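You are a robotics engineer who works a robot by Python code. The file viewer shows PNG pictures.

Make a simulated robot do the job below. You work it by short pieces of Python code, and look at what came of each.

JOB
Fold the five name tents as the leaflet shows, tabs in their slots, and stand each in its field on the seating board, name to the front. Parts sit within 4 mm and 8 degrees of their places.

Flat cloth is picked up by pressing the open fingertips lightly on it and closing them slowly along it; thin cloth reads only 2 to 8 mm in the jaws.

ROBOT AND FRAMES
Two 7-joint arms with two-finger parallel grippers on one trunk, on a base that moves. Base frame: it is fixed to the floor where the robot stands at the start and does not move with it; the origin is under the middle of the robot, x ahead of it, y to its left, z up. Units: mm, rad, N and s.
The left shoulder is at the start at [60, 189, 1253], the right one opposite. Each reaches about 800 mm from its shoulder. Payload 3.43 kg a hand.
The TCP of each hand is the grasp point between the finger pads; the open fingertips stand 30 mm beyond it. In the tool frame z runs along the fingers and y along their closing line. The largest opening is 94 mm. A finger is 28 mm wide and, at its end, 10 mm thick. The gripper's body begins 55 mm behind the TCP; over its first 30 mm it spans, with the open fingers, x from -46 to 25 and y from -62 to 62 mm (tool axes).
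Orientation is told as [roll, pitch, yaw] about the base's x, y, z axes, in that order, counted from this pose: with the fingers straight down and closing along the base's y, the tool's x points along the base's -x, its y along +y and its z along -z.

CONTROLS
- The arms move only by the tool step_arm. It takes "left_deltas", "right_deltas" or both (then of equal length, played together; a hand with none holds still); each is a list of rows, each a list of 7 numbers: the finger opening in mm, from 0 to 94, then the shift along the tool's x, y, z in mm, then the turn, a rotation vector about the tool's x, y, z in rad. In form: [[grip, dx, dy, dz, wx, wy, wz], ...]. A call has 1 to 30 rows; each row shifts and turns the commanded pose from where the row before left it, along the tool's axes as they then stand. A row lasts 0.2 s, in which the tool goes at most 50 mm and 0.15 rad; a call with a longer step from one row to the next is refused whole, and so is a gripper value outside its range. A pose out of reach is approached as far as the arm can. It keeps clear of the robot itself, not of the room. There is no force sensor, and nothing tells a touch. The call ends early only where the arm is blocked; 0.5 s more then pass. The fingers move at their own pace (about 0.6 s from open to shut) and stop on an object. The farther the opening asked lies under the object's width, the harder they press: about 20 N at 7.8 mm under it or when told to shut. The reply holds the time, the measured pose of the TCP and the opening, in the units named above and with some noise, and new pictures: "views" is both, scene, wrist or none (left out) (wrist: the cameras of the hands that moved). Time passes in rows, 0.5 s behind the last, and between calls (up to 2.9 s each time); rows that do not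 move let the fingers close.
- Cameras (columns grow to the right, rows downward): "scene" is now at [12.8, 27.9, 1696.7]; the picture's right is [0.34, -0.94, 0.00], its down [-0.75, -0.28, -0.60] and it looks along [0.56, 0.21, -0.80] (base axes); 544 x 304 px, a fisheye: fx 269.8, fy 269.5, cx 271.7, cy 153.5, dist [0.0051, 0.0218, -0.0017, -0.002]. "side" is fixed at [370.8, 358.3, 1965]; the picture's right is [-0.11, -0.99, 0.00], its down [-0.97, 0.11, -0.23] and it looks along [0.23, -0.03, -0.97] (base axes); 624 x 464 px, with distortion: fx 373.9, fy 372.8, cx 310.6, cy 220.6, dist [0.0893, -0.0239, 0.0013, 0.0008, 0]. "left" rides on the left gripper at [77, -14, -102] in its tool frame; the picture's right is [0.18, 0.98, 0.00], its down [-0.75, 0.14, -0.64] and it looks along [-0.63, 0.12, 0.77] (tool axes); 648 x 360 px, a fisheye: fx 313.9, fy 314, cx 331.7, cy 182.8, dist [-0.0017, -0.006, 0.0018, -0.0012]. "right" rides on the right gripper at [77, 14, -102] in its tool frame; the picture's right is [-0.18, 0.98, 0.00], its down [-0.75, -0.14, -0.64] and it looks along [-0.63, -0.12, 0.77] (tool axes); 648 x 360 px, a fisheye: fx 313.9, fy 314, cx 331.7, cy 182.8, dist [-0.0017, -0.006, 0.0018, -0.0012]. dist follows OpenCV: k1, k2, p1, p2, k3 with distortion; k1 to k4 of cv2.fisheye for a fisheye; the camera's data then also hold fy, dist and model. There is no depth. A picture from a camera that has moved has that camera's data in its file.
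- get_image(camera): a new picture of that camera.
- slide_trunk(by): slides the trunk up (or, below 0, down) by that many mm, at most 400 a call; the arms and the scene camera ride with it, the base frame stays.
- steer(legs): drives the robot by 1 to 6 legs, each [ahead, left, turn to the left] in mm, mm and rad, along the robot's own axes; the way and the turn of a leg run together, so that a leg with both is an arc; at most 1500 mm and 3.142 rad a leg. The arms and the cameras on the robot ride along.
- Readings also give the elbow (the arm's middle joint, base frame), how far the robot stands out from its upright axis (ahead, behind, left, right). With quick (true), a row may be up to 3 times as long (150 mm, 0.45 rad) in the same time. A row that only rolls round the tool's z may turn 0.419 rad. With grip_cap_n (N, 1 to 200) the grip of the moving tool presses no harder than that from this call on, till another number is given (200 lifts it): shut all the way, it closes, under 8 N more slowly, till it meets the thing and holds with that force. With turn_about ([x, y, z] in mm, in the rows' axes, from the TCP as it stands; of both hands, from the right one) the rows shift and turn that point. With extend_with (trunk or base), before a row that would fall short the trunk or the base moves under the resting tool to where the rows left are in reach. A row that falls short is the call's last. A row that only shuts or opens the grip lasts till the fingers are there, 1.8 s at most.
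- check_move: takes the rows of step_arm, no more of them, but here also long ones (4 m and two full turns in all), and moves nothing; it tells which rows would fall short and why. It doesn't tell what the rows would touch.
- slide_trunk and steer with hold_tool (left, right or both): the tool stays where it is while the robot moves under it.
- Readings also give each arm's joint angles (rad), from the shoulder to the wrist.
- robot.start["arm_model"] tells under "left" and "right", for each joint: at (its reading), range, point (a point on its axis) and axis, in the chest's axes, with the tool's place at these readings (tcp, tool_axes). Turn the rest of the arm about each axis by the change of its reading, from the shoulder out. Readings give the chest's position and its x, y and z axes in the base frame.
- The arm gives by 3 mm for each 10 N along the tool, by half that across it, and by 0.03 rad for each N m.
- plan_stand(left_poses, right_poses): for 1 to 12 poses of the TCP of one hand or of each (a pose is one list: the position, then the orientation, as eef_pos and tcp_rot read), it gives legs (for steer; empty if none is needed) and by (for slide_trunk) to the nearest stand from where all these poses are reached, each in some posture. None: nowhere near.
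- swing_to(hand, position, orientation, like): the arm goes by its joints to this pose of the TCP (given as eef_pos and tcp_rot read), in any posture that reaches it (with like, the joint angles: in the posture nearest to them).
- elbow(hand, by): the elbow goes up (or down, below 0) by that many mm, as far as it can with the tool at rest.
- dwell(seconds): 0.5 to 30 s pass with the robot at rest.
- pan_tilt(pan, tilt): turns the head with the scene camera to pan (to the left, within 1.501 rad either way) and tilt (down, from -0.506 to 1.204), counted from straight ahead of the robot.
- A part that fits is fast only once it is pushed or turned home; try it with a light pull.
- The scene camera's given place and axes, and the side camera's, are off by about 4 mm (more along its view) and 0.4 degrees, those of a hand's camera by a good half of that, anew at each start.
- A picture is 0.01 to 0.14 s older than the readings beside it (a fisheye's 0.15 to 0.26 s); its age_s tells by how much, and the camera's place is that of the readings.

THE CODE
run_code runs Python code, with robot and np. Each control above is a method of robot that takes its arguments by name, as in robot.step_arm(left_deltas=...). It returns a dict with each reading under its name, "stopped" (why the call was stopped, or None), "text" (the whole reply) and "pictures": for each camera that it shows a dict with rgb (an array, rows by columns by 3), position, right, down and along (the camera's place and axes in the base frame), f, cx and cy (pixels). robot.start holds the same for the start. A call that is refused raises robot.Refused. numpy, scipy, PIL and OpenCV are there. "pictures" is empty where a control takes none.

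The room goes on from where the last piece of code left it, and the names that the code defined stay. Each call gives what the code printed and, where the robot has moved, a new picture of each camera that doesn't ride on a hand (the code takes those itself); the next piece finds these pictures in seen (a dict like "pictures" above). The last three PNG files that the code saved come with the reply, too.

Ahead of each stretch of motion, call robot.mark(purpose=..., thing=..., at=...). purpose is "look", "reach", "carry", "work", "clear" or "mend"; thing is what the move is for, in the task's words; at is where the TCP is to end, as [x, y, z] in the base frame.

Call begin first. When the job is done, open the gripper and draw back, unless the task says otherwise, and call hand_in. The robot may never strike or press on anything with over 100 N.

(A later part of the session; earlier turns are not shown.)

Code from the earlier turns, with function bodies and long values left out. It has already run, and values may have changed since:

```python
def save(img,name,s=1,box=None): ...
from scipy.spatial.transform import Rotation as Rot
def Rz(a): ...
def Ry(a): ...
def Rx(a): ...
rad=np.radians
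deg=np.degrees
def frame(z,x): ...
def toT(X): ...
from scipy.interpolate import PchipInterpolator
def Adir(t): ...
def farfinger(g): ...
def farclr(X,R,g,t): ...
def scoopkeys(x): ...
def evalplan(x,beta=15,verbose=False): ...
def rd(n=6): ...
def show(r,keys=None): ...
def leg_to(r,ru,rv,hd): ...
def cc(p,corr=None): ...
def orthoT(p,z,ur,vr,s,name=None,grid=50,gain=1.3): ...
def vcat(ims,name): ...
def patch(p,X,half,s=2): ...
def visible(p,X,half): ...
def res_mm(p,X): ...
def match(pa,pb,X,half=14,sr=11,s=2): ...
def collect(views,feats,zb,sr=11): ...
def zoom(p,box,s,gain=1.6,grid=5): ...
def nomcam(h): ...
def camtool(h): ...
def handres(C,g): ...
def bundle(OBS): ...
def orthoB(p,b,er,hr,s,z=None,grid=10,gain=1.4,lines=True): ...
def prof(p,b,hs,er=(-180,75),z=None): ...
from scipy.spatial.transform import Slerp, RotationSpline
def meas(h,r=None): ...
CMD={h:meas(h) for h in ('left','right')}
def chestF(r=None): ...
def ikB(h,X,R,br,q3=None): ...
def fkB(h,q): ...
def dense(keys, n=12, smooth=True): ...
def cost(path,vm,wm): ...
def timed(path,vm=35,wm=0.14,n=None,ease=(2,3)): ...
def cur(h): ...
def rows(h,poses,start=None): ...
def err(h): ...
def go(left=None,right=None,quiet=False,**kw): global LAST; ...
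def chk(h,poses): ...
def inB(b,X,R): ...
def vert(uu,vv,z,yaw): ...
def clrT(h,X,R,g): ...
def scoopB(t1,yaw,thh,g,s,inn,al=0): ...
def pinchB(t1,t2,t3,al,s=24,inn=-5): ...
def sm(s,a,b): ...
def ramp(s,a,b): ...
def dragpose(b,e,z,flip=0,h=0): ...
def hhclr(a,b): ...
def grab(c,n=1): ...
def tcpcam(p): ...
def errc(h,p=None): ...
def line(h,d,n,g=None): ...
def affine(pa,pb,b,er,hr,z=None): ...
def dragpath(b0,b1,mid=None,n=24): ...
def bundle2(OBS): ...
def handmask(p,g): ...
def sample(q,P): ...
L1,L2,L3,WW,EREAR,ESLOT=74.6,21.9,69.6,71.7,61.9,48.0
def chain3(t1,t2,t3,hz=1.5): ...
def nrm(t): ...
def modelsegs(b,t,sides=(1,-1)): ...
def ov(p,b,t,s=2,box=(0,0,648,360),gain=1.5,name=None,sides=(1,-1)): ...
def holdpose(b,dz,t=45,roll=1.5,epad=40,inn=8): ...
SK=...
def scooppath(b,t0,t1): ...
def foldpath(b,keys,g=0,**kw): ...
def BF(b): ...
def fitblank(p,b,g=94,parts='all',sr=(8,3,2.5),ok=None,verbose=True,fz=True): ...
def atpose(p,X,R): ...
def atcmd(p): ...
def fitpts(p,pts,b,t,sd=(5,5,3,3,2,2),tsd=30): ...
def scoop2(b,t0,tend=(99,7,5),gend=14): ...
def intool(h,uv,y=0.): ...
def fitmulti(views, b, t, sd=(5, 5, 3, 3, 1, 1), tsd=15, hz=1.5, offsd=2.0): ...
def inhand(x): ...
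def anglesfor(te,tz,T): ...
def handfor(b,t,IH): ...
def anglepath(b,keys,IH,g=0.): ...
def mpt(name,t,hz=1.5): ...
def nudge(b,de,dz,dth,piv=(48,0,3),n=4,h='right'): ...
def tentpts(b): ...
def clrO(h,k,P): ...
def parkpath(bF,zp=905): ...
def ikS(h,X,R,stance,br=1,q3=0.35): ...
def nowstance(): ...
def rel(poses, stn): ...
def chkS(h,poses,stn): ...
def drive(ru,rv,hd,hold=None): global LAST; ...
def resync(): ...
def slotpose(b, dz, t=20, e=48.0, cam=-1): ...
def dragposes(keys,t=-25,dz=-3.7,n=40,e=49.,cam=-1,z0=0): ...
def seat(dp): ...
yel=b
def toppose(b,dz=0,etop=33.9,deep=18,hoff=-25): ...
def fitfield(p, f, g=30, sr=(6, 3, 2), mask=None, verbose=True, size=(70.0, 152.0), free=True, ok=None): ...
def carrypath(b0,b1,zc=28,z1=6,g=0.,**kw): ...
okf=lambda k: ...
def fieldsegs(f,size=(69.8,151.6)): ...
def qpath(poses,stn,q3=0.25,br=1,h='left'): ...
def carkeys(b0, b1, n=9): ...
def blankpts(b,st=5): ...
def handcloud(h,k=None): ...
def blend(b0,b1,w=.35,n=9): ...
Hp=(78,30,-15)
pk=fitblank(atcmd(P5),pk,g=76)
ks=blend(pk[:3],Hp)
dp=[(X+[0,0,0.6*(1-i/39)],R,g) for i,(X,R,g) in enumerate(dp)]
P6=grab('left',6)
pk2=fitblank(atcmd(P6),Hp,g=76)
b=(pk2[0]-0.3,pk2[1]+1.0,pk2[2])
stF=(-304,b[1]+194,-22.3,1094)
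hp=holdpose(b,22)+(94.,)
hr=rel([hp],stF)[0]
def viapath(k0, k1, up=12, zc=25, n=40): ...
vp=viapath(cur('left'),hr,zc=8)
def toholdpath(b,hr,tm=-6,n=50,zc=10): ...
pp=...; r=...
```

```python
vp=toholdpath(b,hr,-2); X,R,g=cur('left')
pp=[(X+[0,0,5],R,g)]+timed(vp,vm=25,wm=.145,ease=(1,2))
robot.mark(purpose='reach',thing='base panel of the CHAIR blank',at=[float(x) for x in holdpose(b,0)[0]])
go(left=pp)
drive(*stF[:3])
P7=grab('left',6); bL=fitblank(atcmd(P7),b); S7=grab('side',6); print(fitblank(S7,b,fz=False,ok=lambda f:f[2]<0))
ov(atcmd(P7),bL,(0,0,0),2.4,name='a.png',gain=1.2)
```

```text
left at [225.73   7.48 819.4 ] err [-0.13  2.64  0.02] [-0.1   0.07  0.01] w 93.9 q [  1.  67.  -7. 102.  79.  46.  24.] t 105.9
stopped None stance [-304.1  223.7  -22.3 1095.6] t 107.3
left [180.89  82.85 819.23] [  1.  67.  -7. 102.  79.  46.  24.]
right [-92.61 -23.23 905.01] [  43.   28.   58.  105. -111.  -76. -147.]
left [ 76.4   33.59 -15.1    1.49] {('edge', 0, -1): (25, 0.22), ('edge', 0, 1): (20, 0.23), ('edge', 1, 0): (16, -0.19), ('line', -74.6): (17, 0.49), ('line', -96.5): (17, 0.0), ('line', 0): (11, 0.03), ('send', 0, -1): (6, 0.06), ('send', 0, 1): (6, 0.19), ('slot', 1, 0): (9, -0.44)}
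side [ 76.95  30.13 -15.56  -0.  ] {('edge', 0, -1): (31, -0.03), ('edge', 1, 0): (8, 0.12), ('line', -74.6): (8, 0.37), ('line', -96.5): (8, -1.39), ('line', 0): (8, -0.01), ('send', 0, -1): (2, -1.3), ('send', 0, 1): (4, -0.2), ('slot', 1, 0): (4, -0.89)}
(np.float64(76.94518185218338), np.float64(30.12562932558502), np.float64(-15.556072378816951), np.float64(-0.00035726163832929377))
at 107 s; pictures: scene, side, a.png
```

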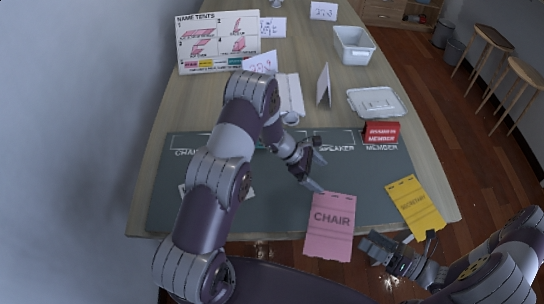

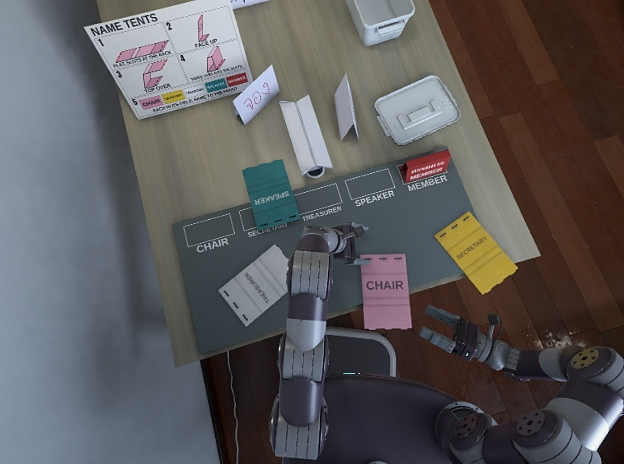

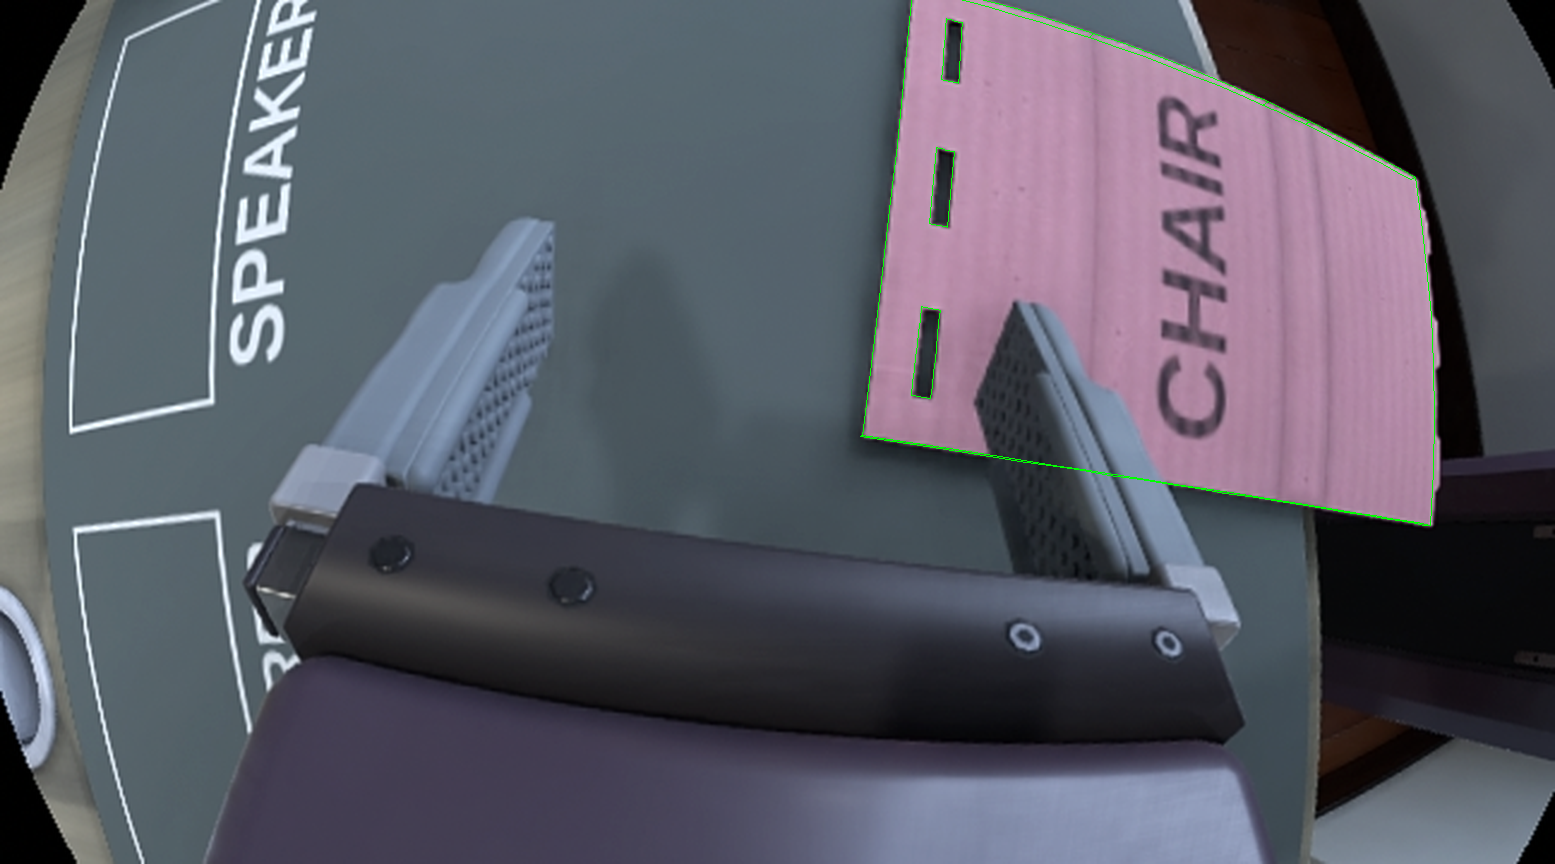

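```python
b=(76.8,31.5,-15.2)
O,Rb=BF(b)
for t in (-7,0,15,30,45,60,70): 
    X,R=inB(b,*scoopB(t,*SK(t))); print(t,SK(t).round(1),'TCP in B',(Rb.T@(X-O)).round(),'z',(Rb.T@R[:,2]).round(2),'y',(Rb.T@R[:,1]).round(2),deg(ikB('right',X,R,-1)).round())
X,R,g=cur('right'); print('now',(Rb.T@(X-O)).round(),(Rb.T@R[:,2]).round(2),(Rb.T@R[:,1]).round(2))
R8=grab('right',6); save(R8['rgb'],'a.png',2)
try: bRr=fitblank(atcmd(R8),b,g=83)
except Exception as e: print(e)
```

```text
-7 [ 37. 133.  83.  55.  16. -13.] TCP in B [-149.  -97.  -52.] z [ 0.46  0.87 -0.16] y [ 0.58 -0.44 -0.68] [  43.   73.   58.   63. -109.  -76. -150.]
0 [ 37. 133.  83.  55.  16. -13.] TCP in B [-151.  -97.  -33.] z [ 0.46  0.87 -0.16] y [ 0.58 -0.44 -0.68] [  43.   69.   58.   68. -109.  -75. -151.]
15 [ 37.  132.5  83.   55.   16.  -13. ] TCP in B [-146.  -97.    6.] z [ 0.46  0.87 -0.17] y [ 0.59 -0.44 -0.68] [  42.   60.   58.   78. -108.  -75. -153.]
30 [ 37.  131.1  83.   55.   16.  -13. ] TCP in B [-130.  -98.   43.] z [ 0.47  0.87 -0.17] y [ 0.6  -0.45 -0.66] [  39.   51.   58.   85. -105.  -76. -152.]
45 [ 37.  128.7  83.   55.   16.  -13. ] TCP in B [-105.  -98.   76.] z [ 0.47  0.86 -0.18] y [ 0.62 -0.47 -0.63] [  35.   43.   58.   88. -102.  -78. -150.]
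60 [ 37.  125.6  83.   55.   16.  -13. ] TCP in B [-73. -99. 102.] z [ 0.48  0.86 -0.18] y [ 0.65 -0.49 -0.58] [  31.   37.   58.   88.  -98.  -79. -147.]
70 [ 37. 123.  83.  55.  16. -13.] TCP in B [ -48. -100.  115.] z [ 0.49  0.85 -0.19] y [ 0.67 -0.5  -0.54] [  28.   35.   58.   86.  -95.  -79. -145.]
now [-149.  -97.  145.] [ 0.46  0.87 -0.16] [ 0.58 -0.44 -0.68]
right [ 74.95  30.38 -15.11   2.49] {('edge', 0, -1): (21, 0.05), ('edge', 0, 1): (26, 0.03), ('edge', 1, 0): (17, 0.01), ('line', -74.6): (2, 0.68), ('line', -96.5): (2, 0.63), ('line', 0): (17, -0.04), ('send', 0, -1): (6, 0.22), ('send', 0, 1): (6, 0.73), ('slot', 1, 0): (9, -0.51)}
at 107 s; pictures: a.png
```

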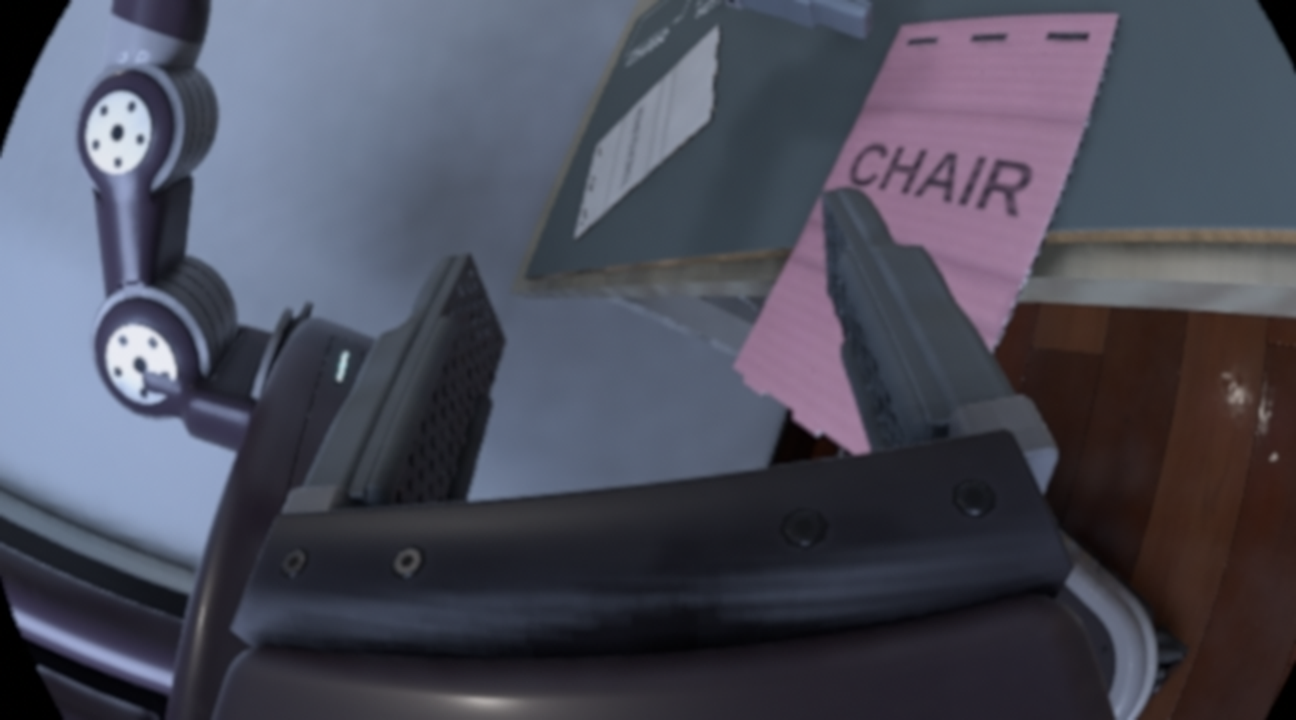

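```python
def scoopapproach(b):
    X7,R7=inB(b,*scoopB(-7,*SK(0))); zt=R7[:,2]*[1,1,0]; zt/=np.linalg.norm(zt); X,R,g=cur('right')
    ks=[(X,R,g),(X7-30*zt+[0,0,125],R7,83.),(X7-34*zt+[0,0,45],R7,83.),(X7-27*zt+[0,0,3],R7,83.),(X7,R7,83.)]
    return dense(ks)
ap=timed(scoopapproach(b),vm=30,ease=(1,2)); print(len(ap))
Bp=blankpts(b,3); Yp=blankpts(yel,4)
print([round(clrO('right',k,Bp)) for k in scoopapproach(b)[::2]]); print([round(clrT('right',*k)) for k in ap]); print([round(clrO('right',k,Yp)) for k in ap])
sp=timed(scooppath(b,-7,45),vm=14,wm=.1,ease=(1,2)); print(len(sp))
print(robot.check_move(right_deltas=rows('right',ap+sp))['text'])
lp=[holdpose(bL,z)+(94.,) for z in (14,8,3,0,-2.5,-4.5,-6.5)]
print([toT(k[0]).round(1) for k in lp])
```

```text
10
[94, 84, 75, 67, 60, 54, 49, 44, 43, 44, 36, 26, 19, 15, 13, 10, 8, 8, 10, 10, 10, 10, 9, 9, 7]
[103, 93, 81, 70, 67, 67, 67, 62, 50, 44]
[170, 152, 135, 123, 113, 95, 81, 74, 77, 80]
12
every row is in reach
[array([179.6,  83.4, 811.2]), array([179.6,  83.4, 805.2]), array([179.6,  83.4, 800.2]), array([179.6,  83.4, 797.2]), array([179.6,  83.4, 794.7]), array([179.6,  83.4, 792.7]), array([179.6,  83.4, 790.7])]
at 107 s; pictures: scene, side
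```

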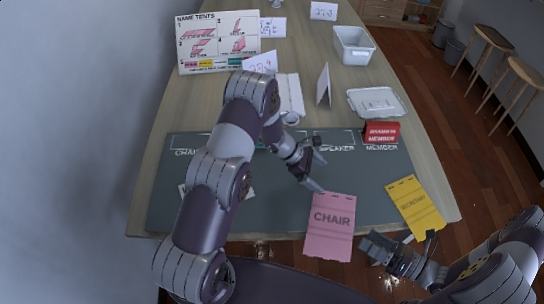

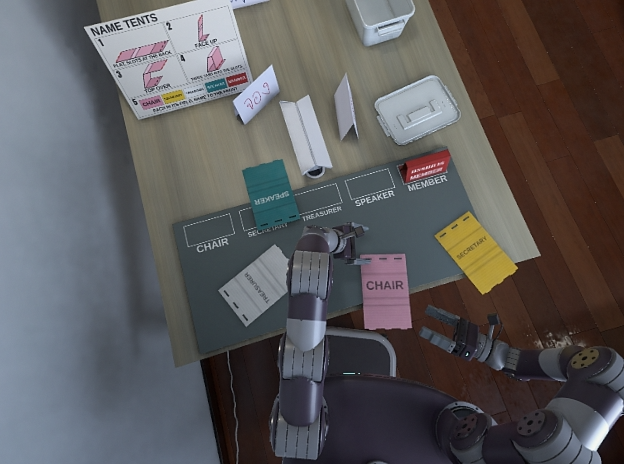

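```python
def scoopapproach(b):
    X7,R7=inB(b,*scoopB(-7,*SK(0))); zt=R7[:,2]*[1,1,0]; zt/=np.linalg.norm(zt); X,R,g=cur('right')
    ks=[(X,R,g),(X7-34*zt+[0,0,125],R7,83.),(X7-41*zt+[0,0,40],R7,83.),(X7-30*zt+[0,0,0],R7,83.),(X7,R7,83.)]
    return dense(ks)
b=(76.2,31.0,-15.15)
ap=timed(scoopapproach(b),vm=30,ease=(1,2)); print(min(clrO('right',k,Bp) for k in scoopapproach(b)[:-6]))
lp=[holdpose(bL,z)+(94.,) for z in (15,9,4,0.5,-2.5,-5,-7)]
robot.mark(purpose='reach',thing='CHAIR blank: hold its base, finger under its back panel',at=[float(x) for x in ap[-1][0]])
go(left=lp,right=ap)
P8=grab('left',6); bb=fitblank(atcmd(P8),bL); R9=grab('right',4)
try: fitblank(atcmd(R9),b,g=83)
except Exception as e: print(e)
vcat([ov(atcmd(P8),bb,(0,0,0),1.7,gain=1.2),ov(atcmd(R9),b,(0,0,0),1.7,gain=1.2)],'a.png')
```

```text
11.000861630949439
left at [178.57  81.56 794.2 ] err [-1.05 -1.88  4.04] [-0.39  0.91  0.27] w 93.7 q [ 1. 70. -6. 99. 80. 46. 23.] t 109.7
right at [-93.97 -23.69 709.4 ] err [-0.82 -0.05  1.  ] [ 0.    0.08 -0.13] w 82.5 q [  44.   73.   57.   65. -109.  -75. -151.] t 109.7
left [ 80.83  33.78 -15.13   7.05] {('edge', 0, -1): (9, 0.26), ('edge', 0, 1): (21, -0.21), ('edge', 1, 0): (12, -0.22), ('line', -74.6): (16, 0.01), ('line', -96.5): (16, -0.08), ('line', 0): (11, 0.25), ('send', 0, -1): (2, 0.28), ('send', 0, 1): (4, 1.58), ('slot', 1, 0): (6, 0.59)}
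right [ 46.15 -25.89 -21.17   1.14] {('edge', 0, -1): (1, 0.0), ('line', -74.6): (1, 0.01), ('line', -96.5): (15, -0.04)}
at 110 s; pictures: scene, side, a.png
```

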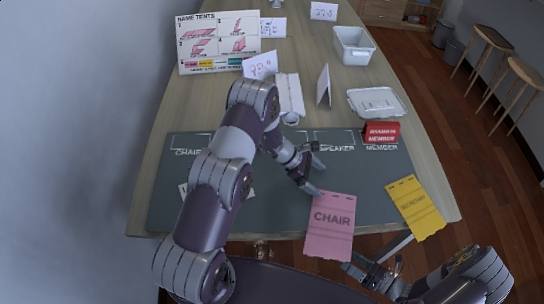

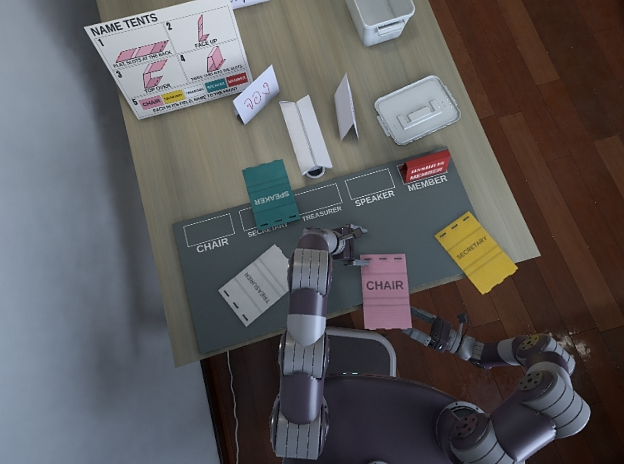

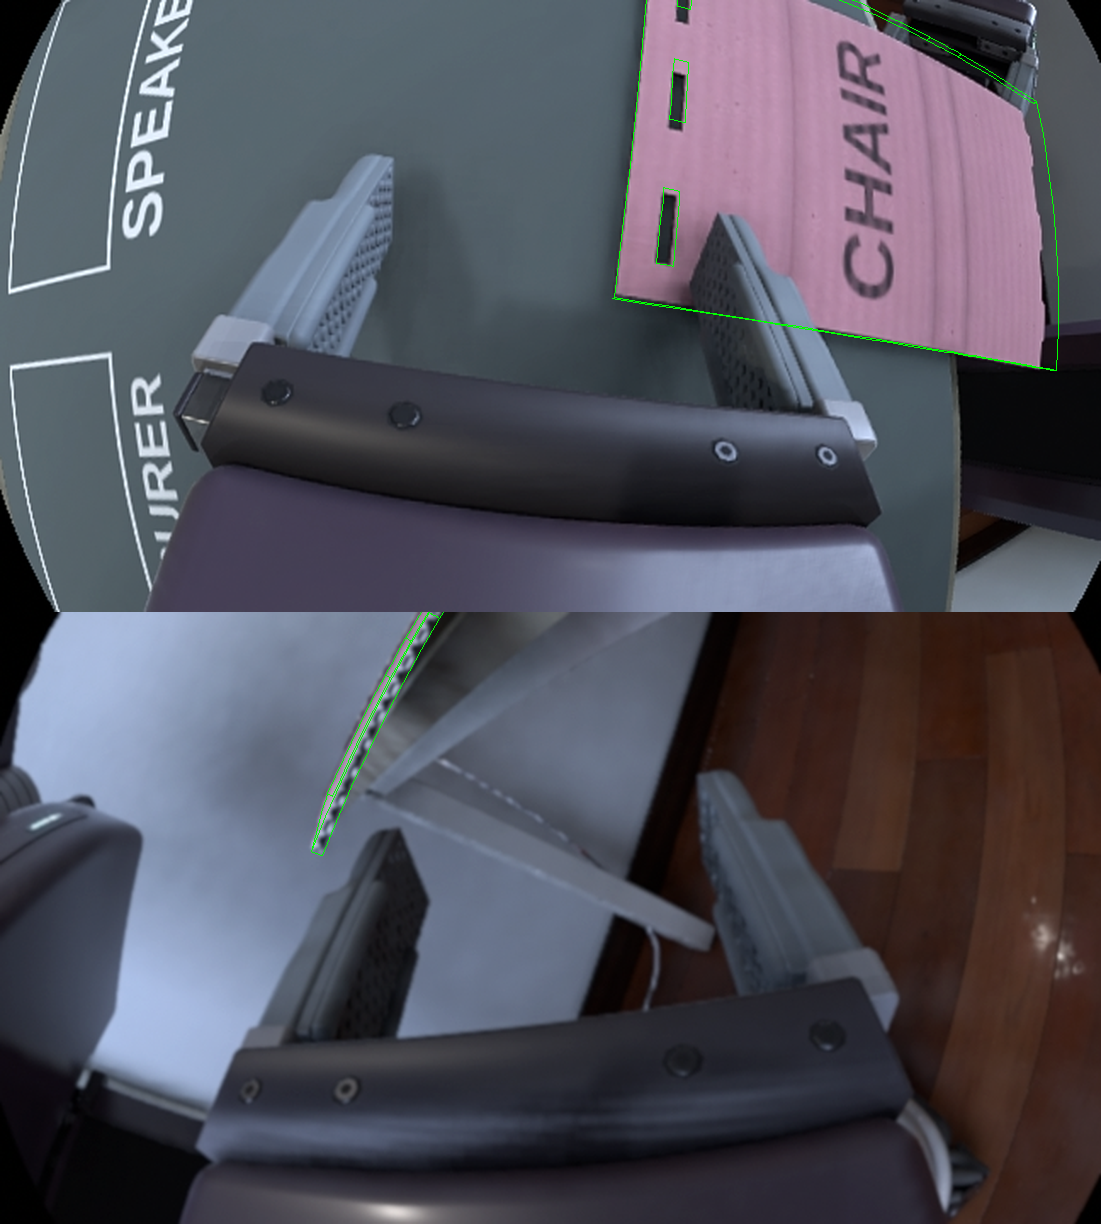

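```python
bb=fitblank(P8,b,sr=(4,3,2))
sp=timed(scooppath(b,-7,45),vm=14,wm=.1,ease=(1,1))
robot.mark(purpose='work',thing='fold the face of the CHAIR tent up',at=[float(x) for x in inB(b,*pinchB(99,7,5,0))[0]])
go(right=sp)
P9=grab('left',4); R9=grab('right',4); bb=fitblank(P9,bb,parts='base',sr=(4,3,2))
vcat([ov(P9,bb,(47,0,0),1.7,gain=1.2),ov(atcmd(R9),b,(47,0,0),1.7,gain=1.2)],'a.png')
```

```text
left [ 77.14  31.2  -15.09   0.09] {('edge', 0, -1): (19, 0.18), ('edge', 0, 1): (21, 0.01), ('edge', 1, 0): (13, -0.08), ('line', -74.6): (17, 0.45), ('line', -96.5): (17, -0.26), ('line', 0): (12, 0.2), ('send', 0, -1): (6, -0.05), ('send', 0, 1): (4, 0.19), ('slot', 1, 0): (7, -0.32)}
right at [-49.71 -38.48 837.7 ] err [ 1.43 -1.97  1.28] [-0.26  0.04  0.15] w 82.5 q [  36.   42.   60.   87. -103.  -78. -150.] t 112.7
left [ 81.02  33.55 -15.13  10.32] {('edge', 0, 1): (3, -0.34), ('edge', 1, 0): (12, -0.02), ('send', 0, -1): (4, -0.18), ('send', 0, 1): (4, 0.07), ('slot', 1, 0): (6, 0.12)}
at 113 s; pictures: scene, side, a.png
```

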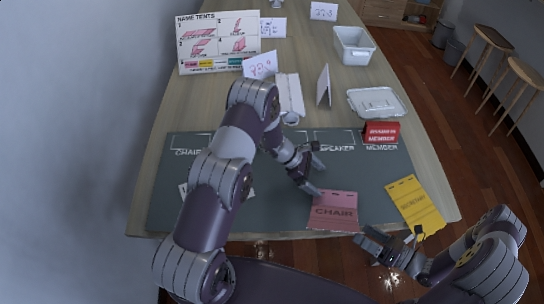

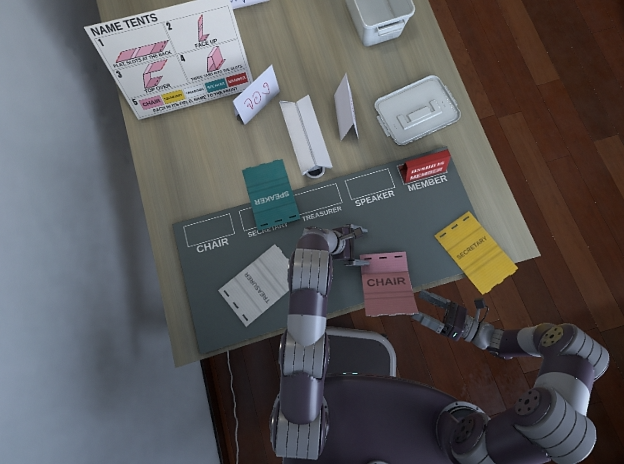

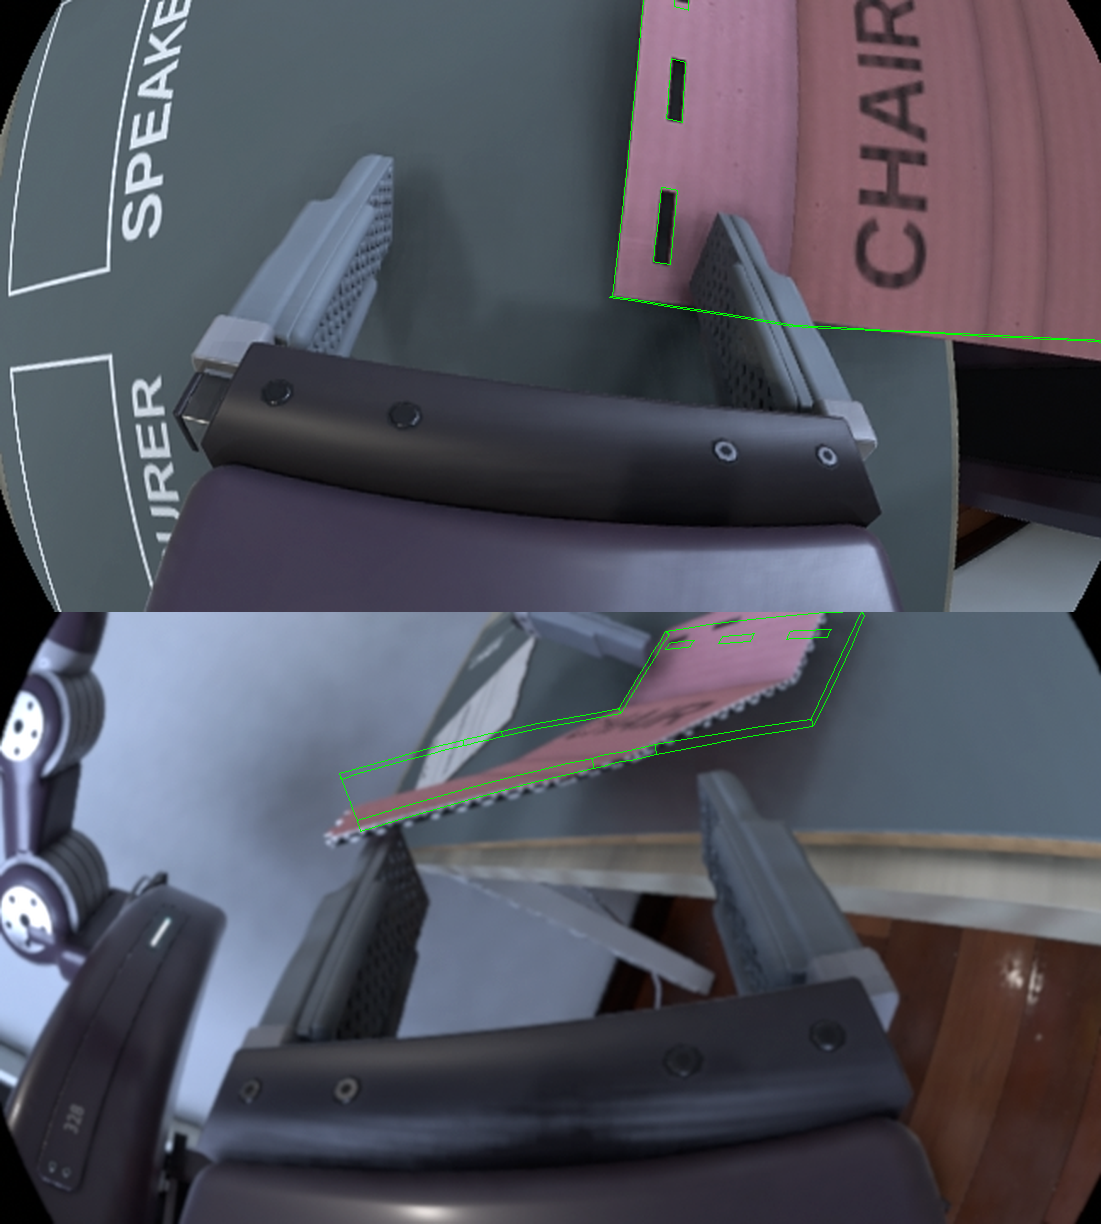

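```python
R9=grab('right',8); P9=grab('left',8)
zoom(R9,(170,0,520,170),4.6,grid=10).save('a.png'); zoom(P9,(340,0,648,230),4.6,gain=1.2,grid=10).save('b.png')
```

```text
at 113 s; pictures: a.png, b.png
```

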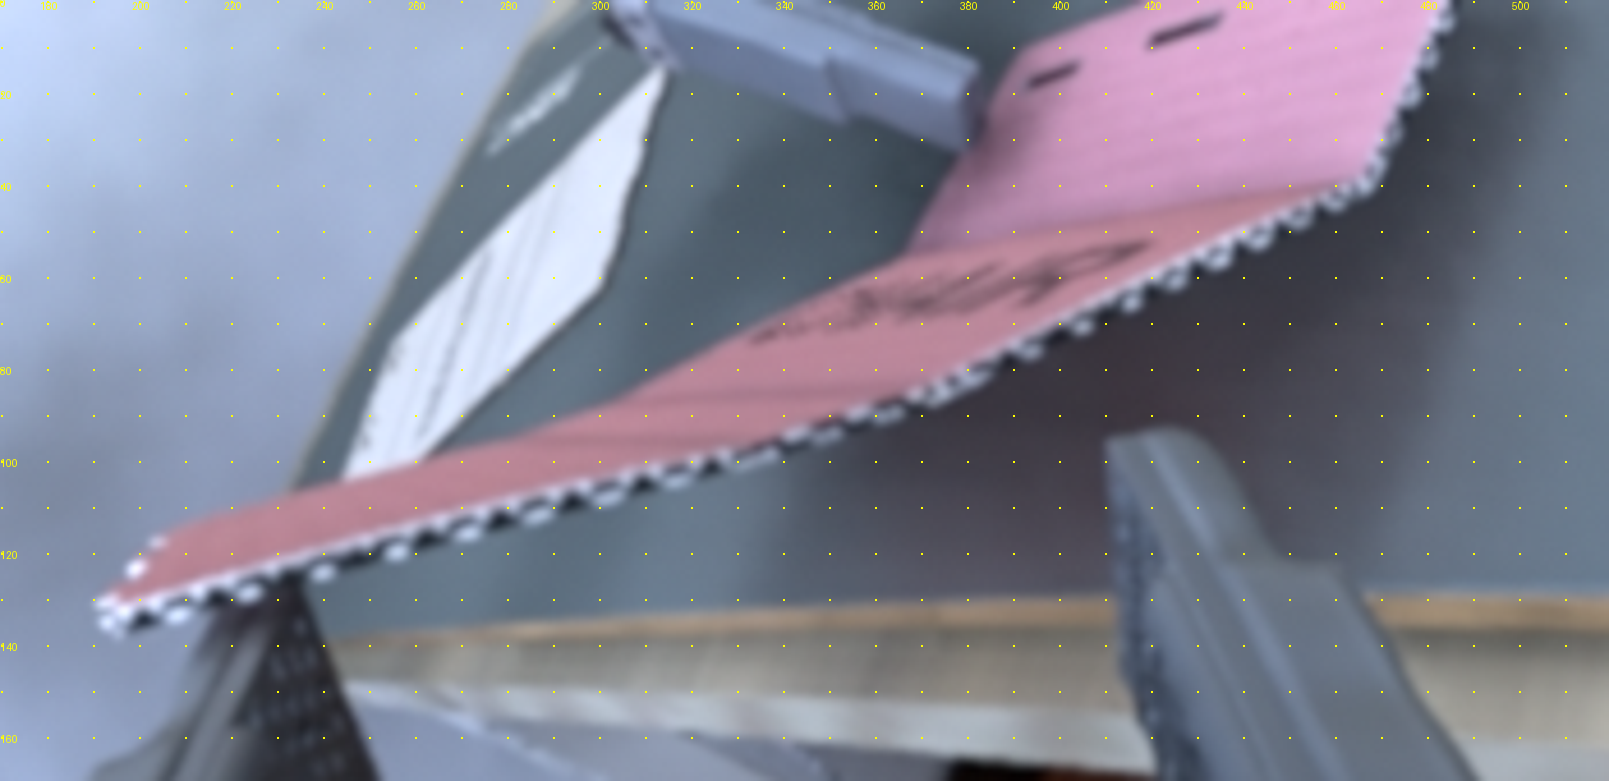

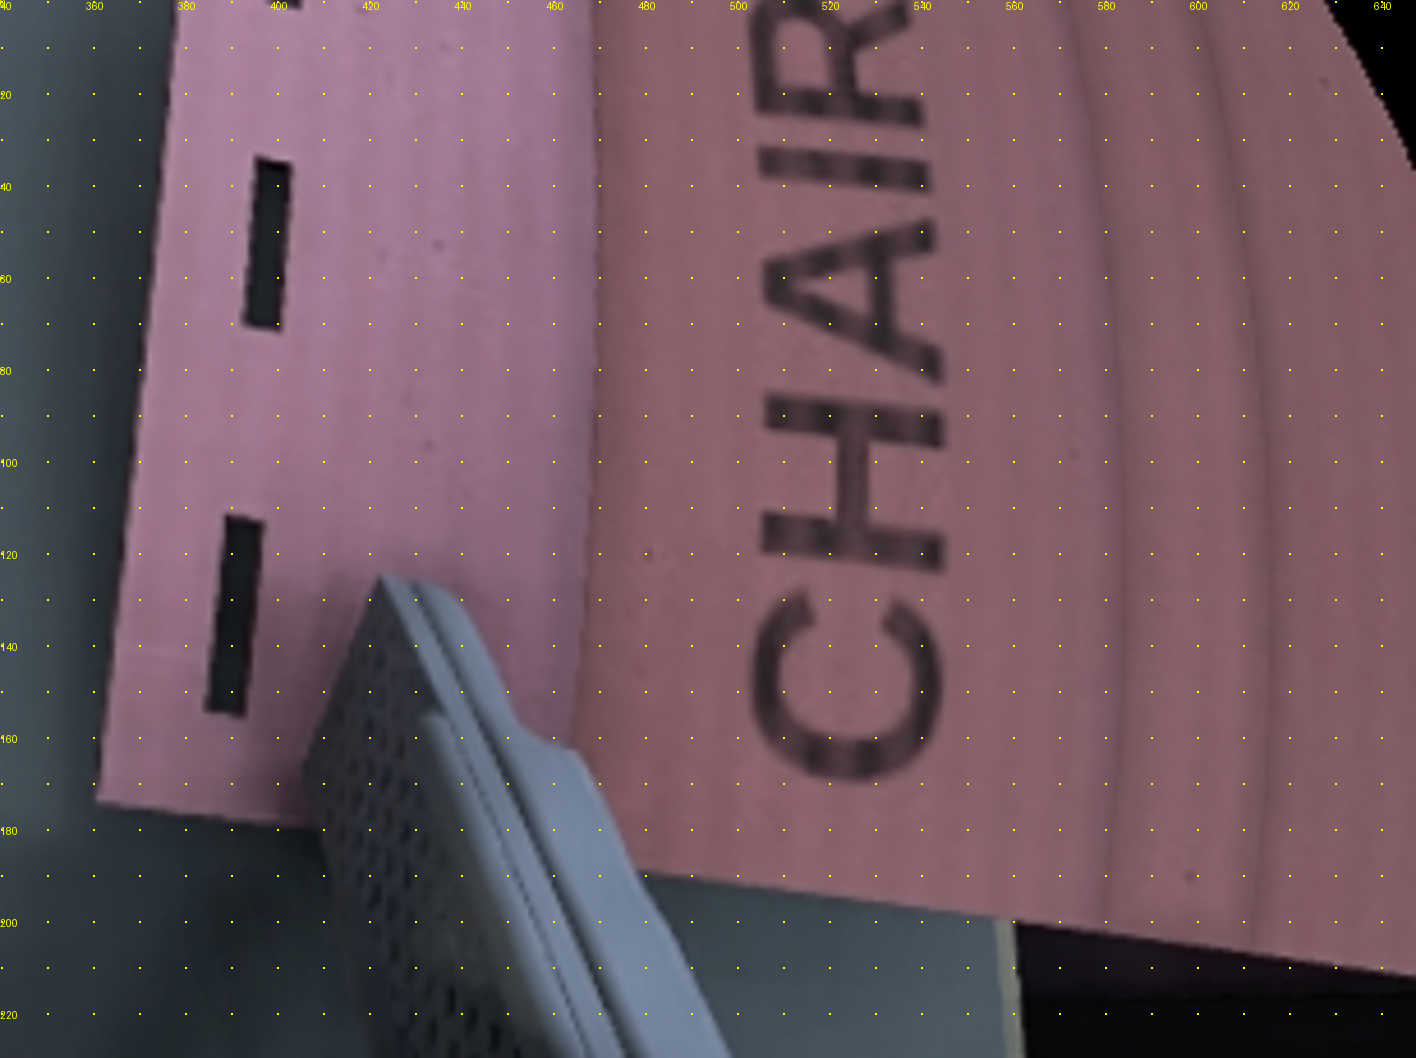

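```python
vR={('rear',1):(391.5,10),('h1',1):(366.5,55),('h1',-1):(465,37.5),('h2',-1):(370,83),('h3',-1):(335,95),('sh',-1):(194,132),('slot',47.7):(398.5,16),('slot',0):(427,6)}
vL={('rear',1):(360.5,173.5),('slot',47.7):(390.5,133.5),('slot',0):(397.7,52.7),('h2',1):(579.5,202),('h3',1):(611.5,207)}
x=fitmulti([(atcmd(R9),vR),(P9,vL)],b+(5,),(42,0,0),sd=(8,8,5,10,10,3))
O,Rb=BF(x[:4]); Rb=Rb@Rx(rad(x[4]))@Ry(rad(x[5])); X,R=CMD['right']
for y in (-83/2,-83/2-10):
  for xx in (14,-14):
    c=Rb.T@(X+R@[xx,y,30]-O); T=x[6:9].sum(); print(y,xx,'inn',(c[1]+WW).round(1),'s',((c-chain3(*x[6:9])[2])@Adir(T)).round(1),'n',((c-chain3(*x[6:9])[2])@nrm(T)).round(1))
```

```text
b [ 78.93  28.4  -13.32  10.25] roll,pitch [-7.32  0.77] t [31.97  9.29  5.17] off [ 0.06  2.31 -1.5  -0.02  0.15 -0.06]
[ 0.5  0.6 -3.   0.7  0.8  0.1 -0.  -0.  -5.   0.1  1.7 -0.2 -0.6 -0.6  0.6 -0.5  0.   1.2 -0.8 -0.   0.3 -0.1  0.1  0.6  0.  -0.5 -0.  -0.4 -0.1  0.5 -0.
 -0.4]
-41.5 14 inn 9.4 s 47.9 n -2.2
-41.5 -14 inn 17.9 s 44.7 n -28.7
-51.5 14 inn 13.5 s 57.0 n -2.0
-51.5 -14 inn 21.9 s 53.8 n -28.5
at 113 s; pictures: none, as the robot has not moved
```

```python
pics=[(k,v) for k,v in globals().items() if isinstance(v,dict) and 'rgb' in v and v.get('cam')=='right']
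for k,v in pics: print(k,toT(tcpcam(v)[0]).round())
```

```text
Rr [ -49.  -65. 1042.]
R8 [-93. -24. 904.]
R9 [-51. -38. 836.]
at 113 s; pictures: none, as the robot has not moved
```

```python
go(left=[holdpose(bL,-8.3)+(94.,),holdpose(bL,-9.2)+(94.,)])
Ra=grab('right',4); print(errc('left'))
vcat([ov(atcmd(R9),b,(47,0,0),1.7,gain=1.2),ov(atcmd(Ra),b,(47,0,0),1.7,gain=1.2)],'a.png')
```

```text
left at [179.39  82.73 794.  ] err [-0.22 -0.71  6.04] [-0.16  1.1   0.03] w 93.6 q [ 1. 71. -6. 98. 79. 46. 24.] t 113.2
(array([-0.01,  0.01,  5.51]), array([-0.14,  1.2 ,  0.12]), array([0., 0., 0.]))
at 113 s; pictures: scene, side, a.png
```

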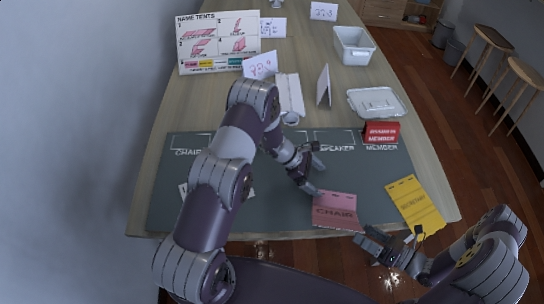

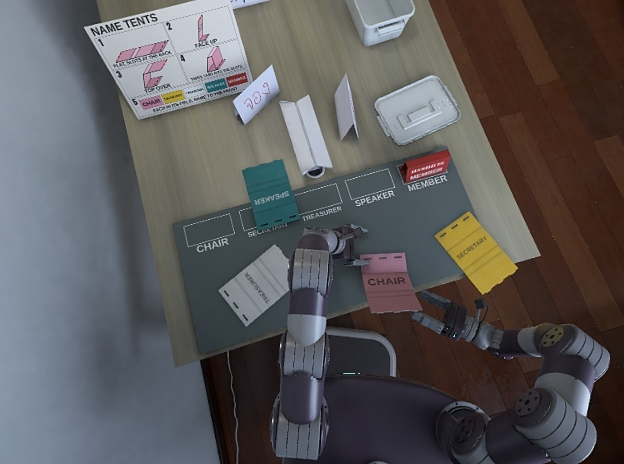

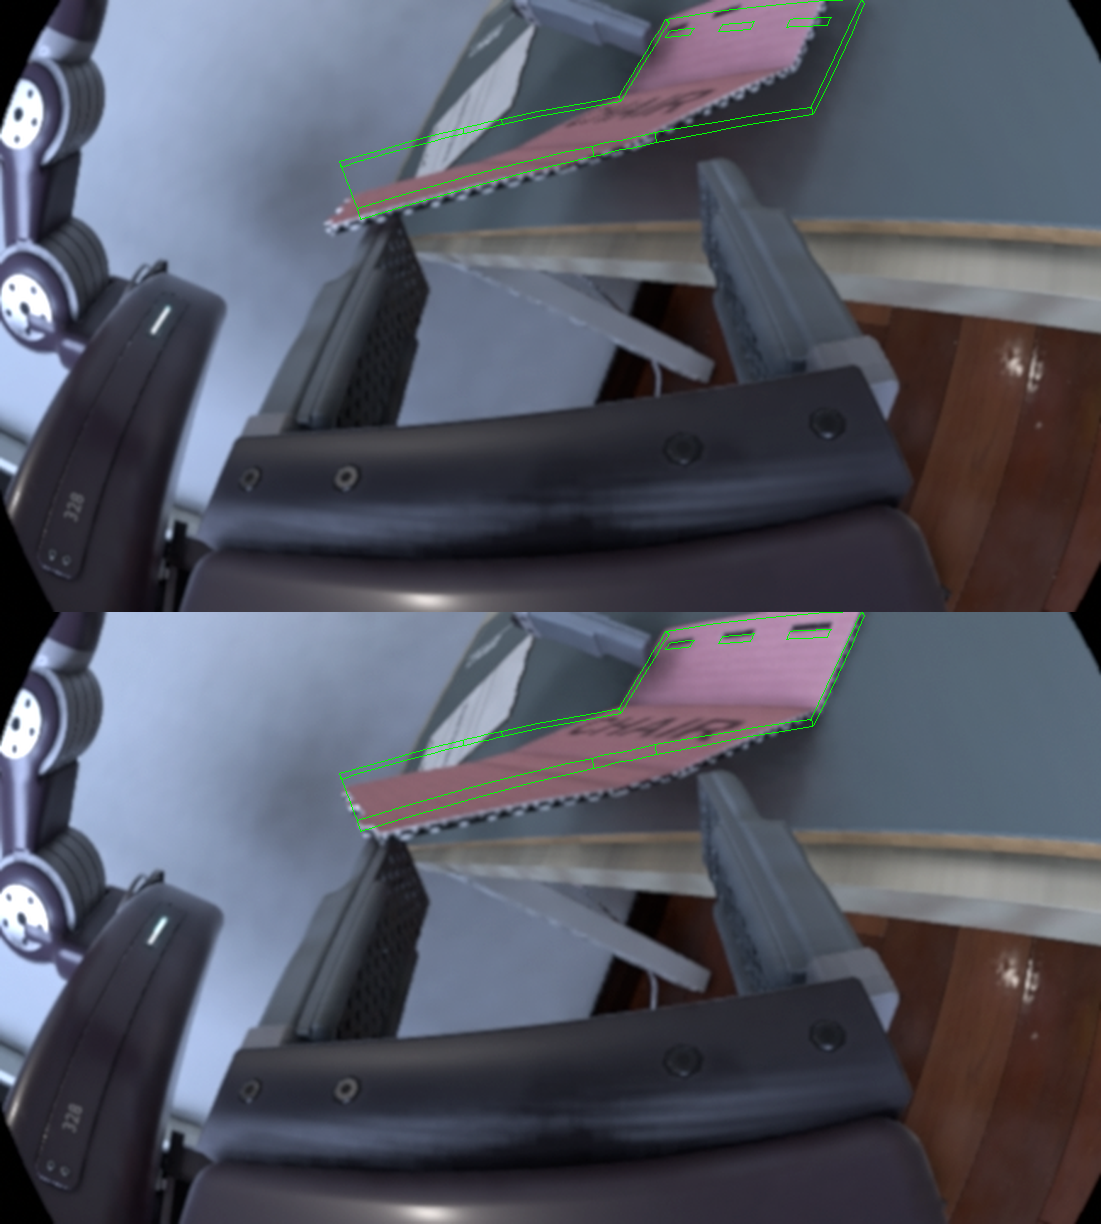

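```python
Pa=grab('left',4); bb=fitblank(Pa,b,parts='base',sr=(5,3,2),fz=False)
b2=(b[0]+2.0,b[1]-0.5,b[2]+1.0)
s2=timed(dense([cur('right')]+scoop2(b2,50)[::4],n=3),vm=14,wm=.11,ease=(1,3)); print(len(s2))
r=robot.check_move(right_deltas=rows('right',s2)); print(r['text'])
```

```text
left [ 79.67  29.57 -13.22   0.  ] {('edge', 0, 1): (4, 0.03), ('edge', 1, 0): (13, 0.02), ('send', 0, -1): (6, -0.03), ('send', 0, 1): (4, 0.03), ('slot', 1, 0): (6, -0.22)}
14
every row is in reach
at 113 s; pictures: scene, side
```

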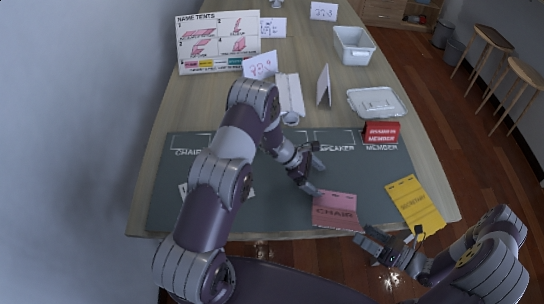

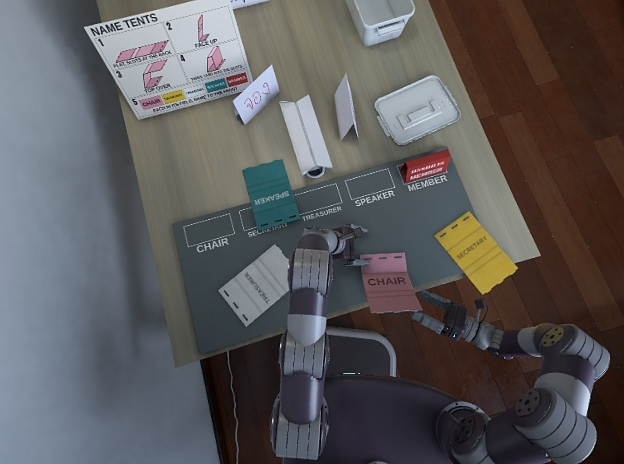

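```python
b2=(78.7,29.4,-13.3)
s2=timed(dense([cur('right')]+scoop2(b2,50)[::4],n=3),vm=14,wm=.11,ease=(1,3))
go(right=s2)
Pa=grab('left',6); Ra=grab('right',6); bb=fitblank(Pa,bb,parts='base',sr=(5,3,2),fz=False)
vcat([ov(Pa,bb,(99,7,5),1.7,gain=1.2),ov(atcmd(Ra),b2,(99,7,5),1.7,gain=1.2)],'a.png')
```

```text
right at [ 86.43 -52.26 880.4 ] err [-0.23 -0.97  1.56] [ 0.13 -0.01  0.15] w 14.4 q [  15.   65.   34.   52. -112. -102. -133.] t 116.4
left [ 79.05  27.68 -12.84  -0.  ] {('edge', 0, 1): (4, 0.02), ('edge', 1, 0): (13, 0.06), ('send', 0, -1): (6, 0.23), ('send', 0, 1): (4, 0.27), ('slot', 1, 0): (6, -0.24)}
at 116 s; pictures: scene, side, a.png
```

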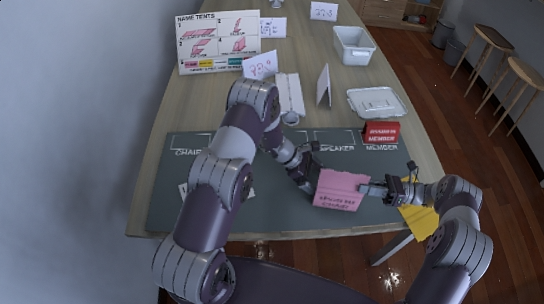

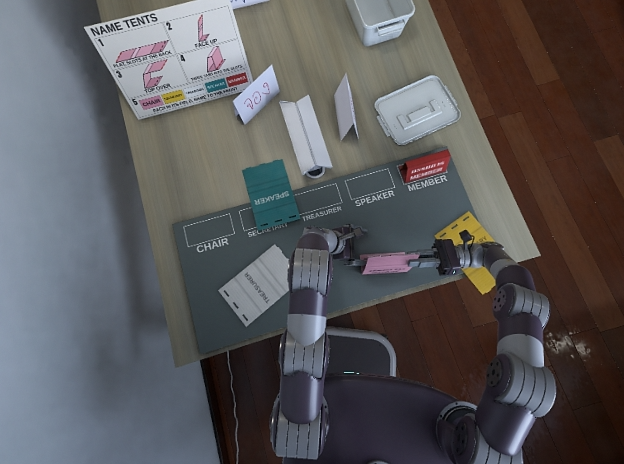

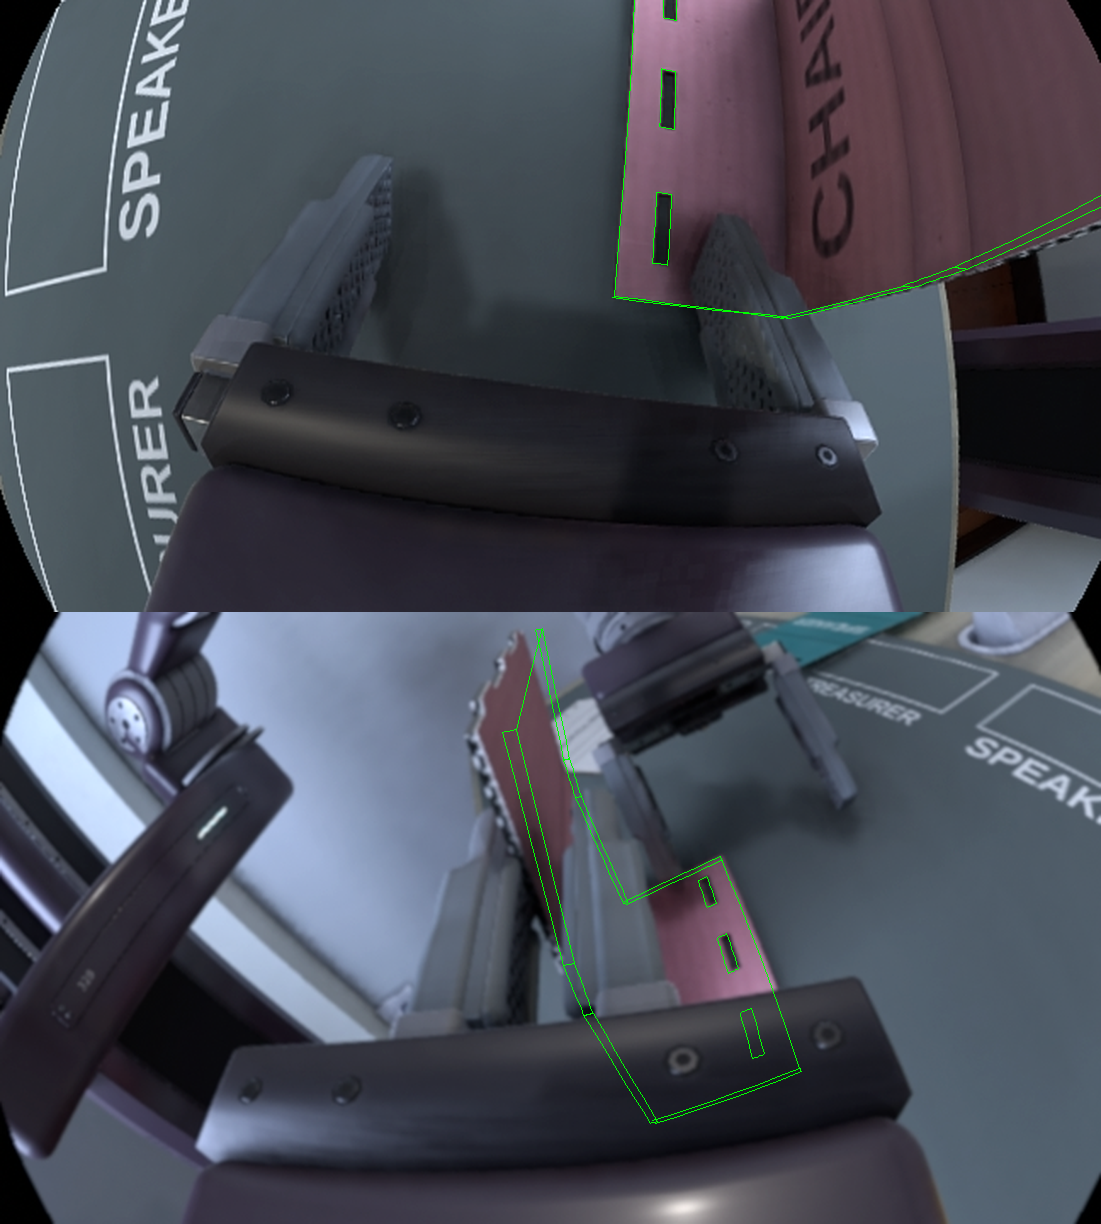

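```python
zoom(Ra,(260,0,470,260),4,grid=10).save('a.png')
ov(atcmd(Ra),b2,(99,7,5),8,(360,135,470,240),name='b.png')
```

```text
at 116 s; pictures: a.png, b.png
```

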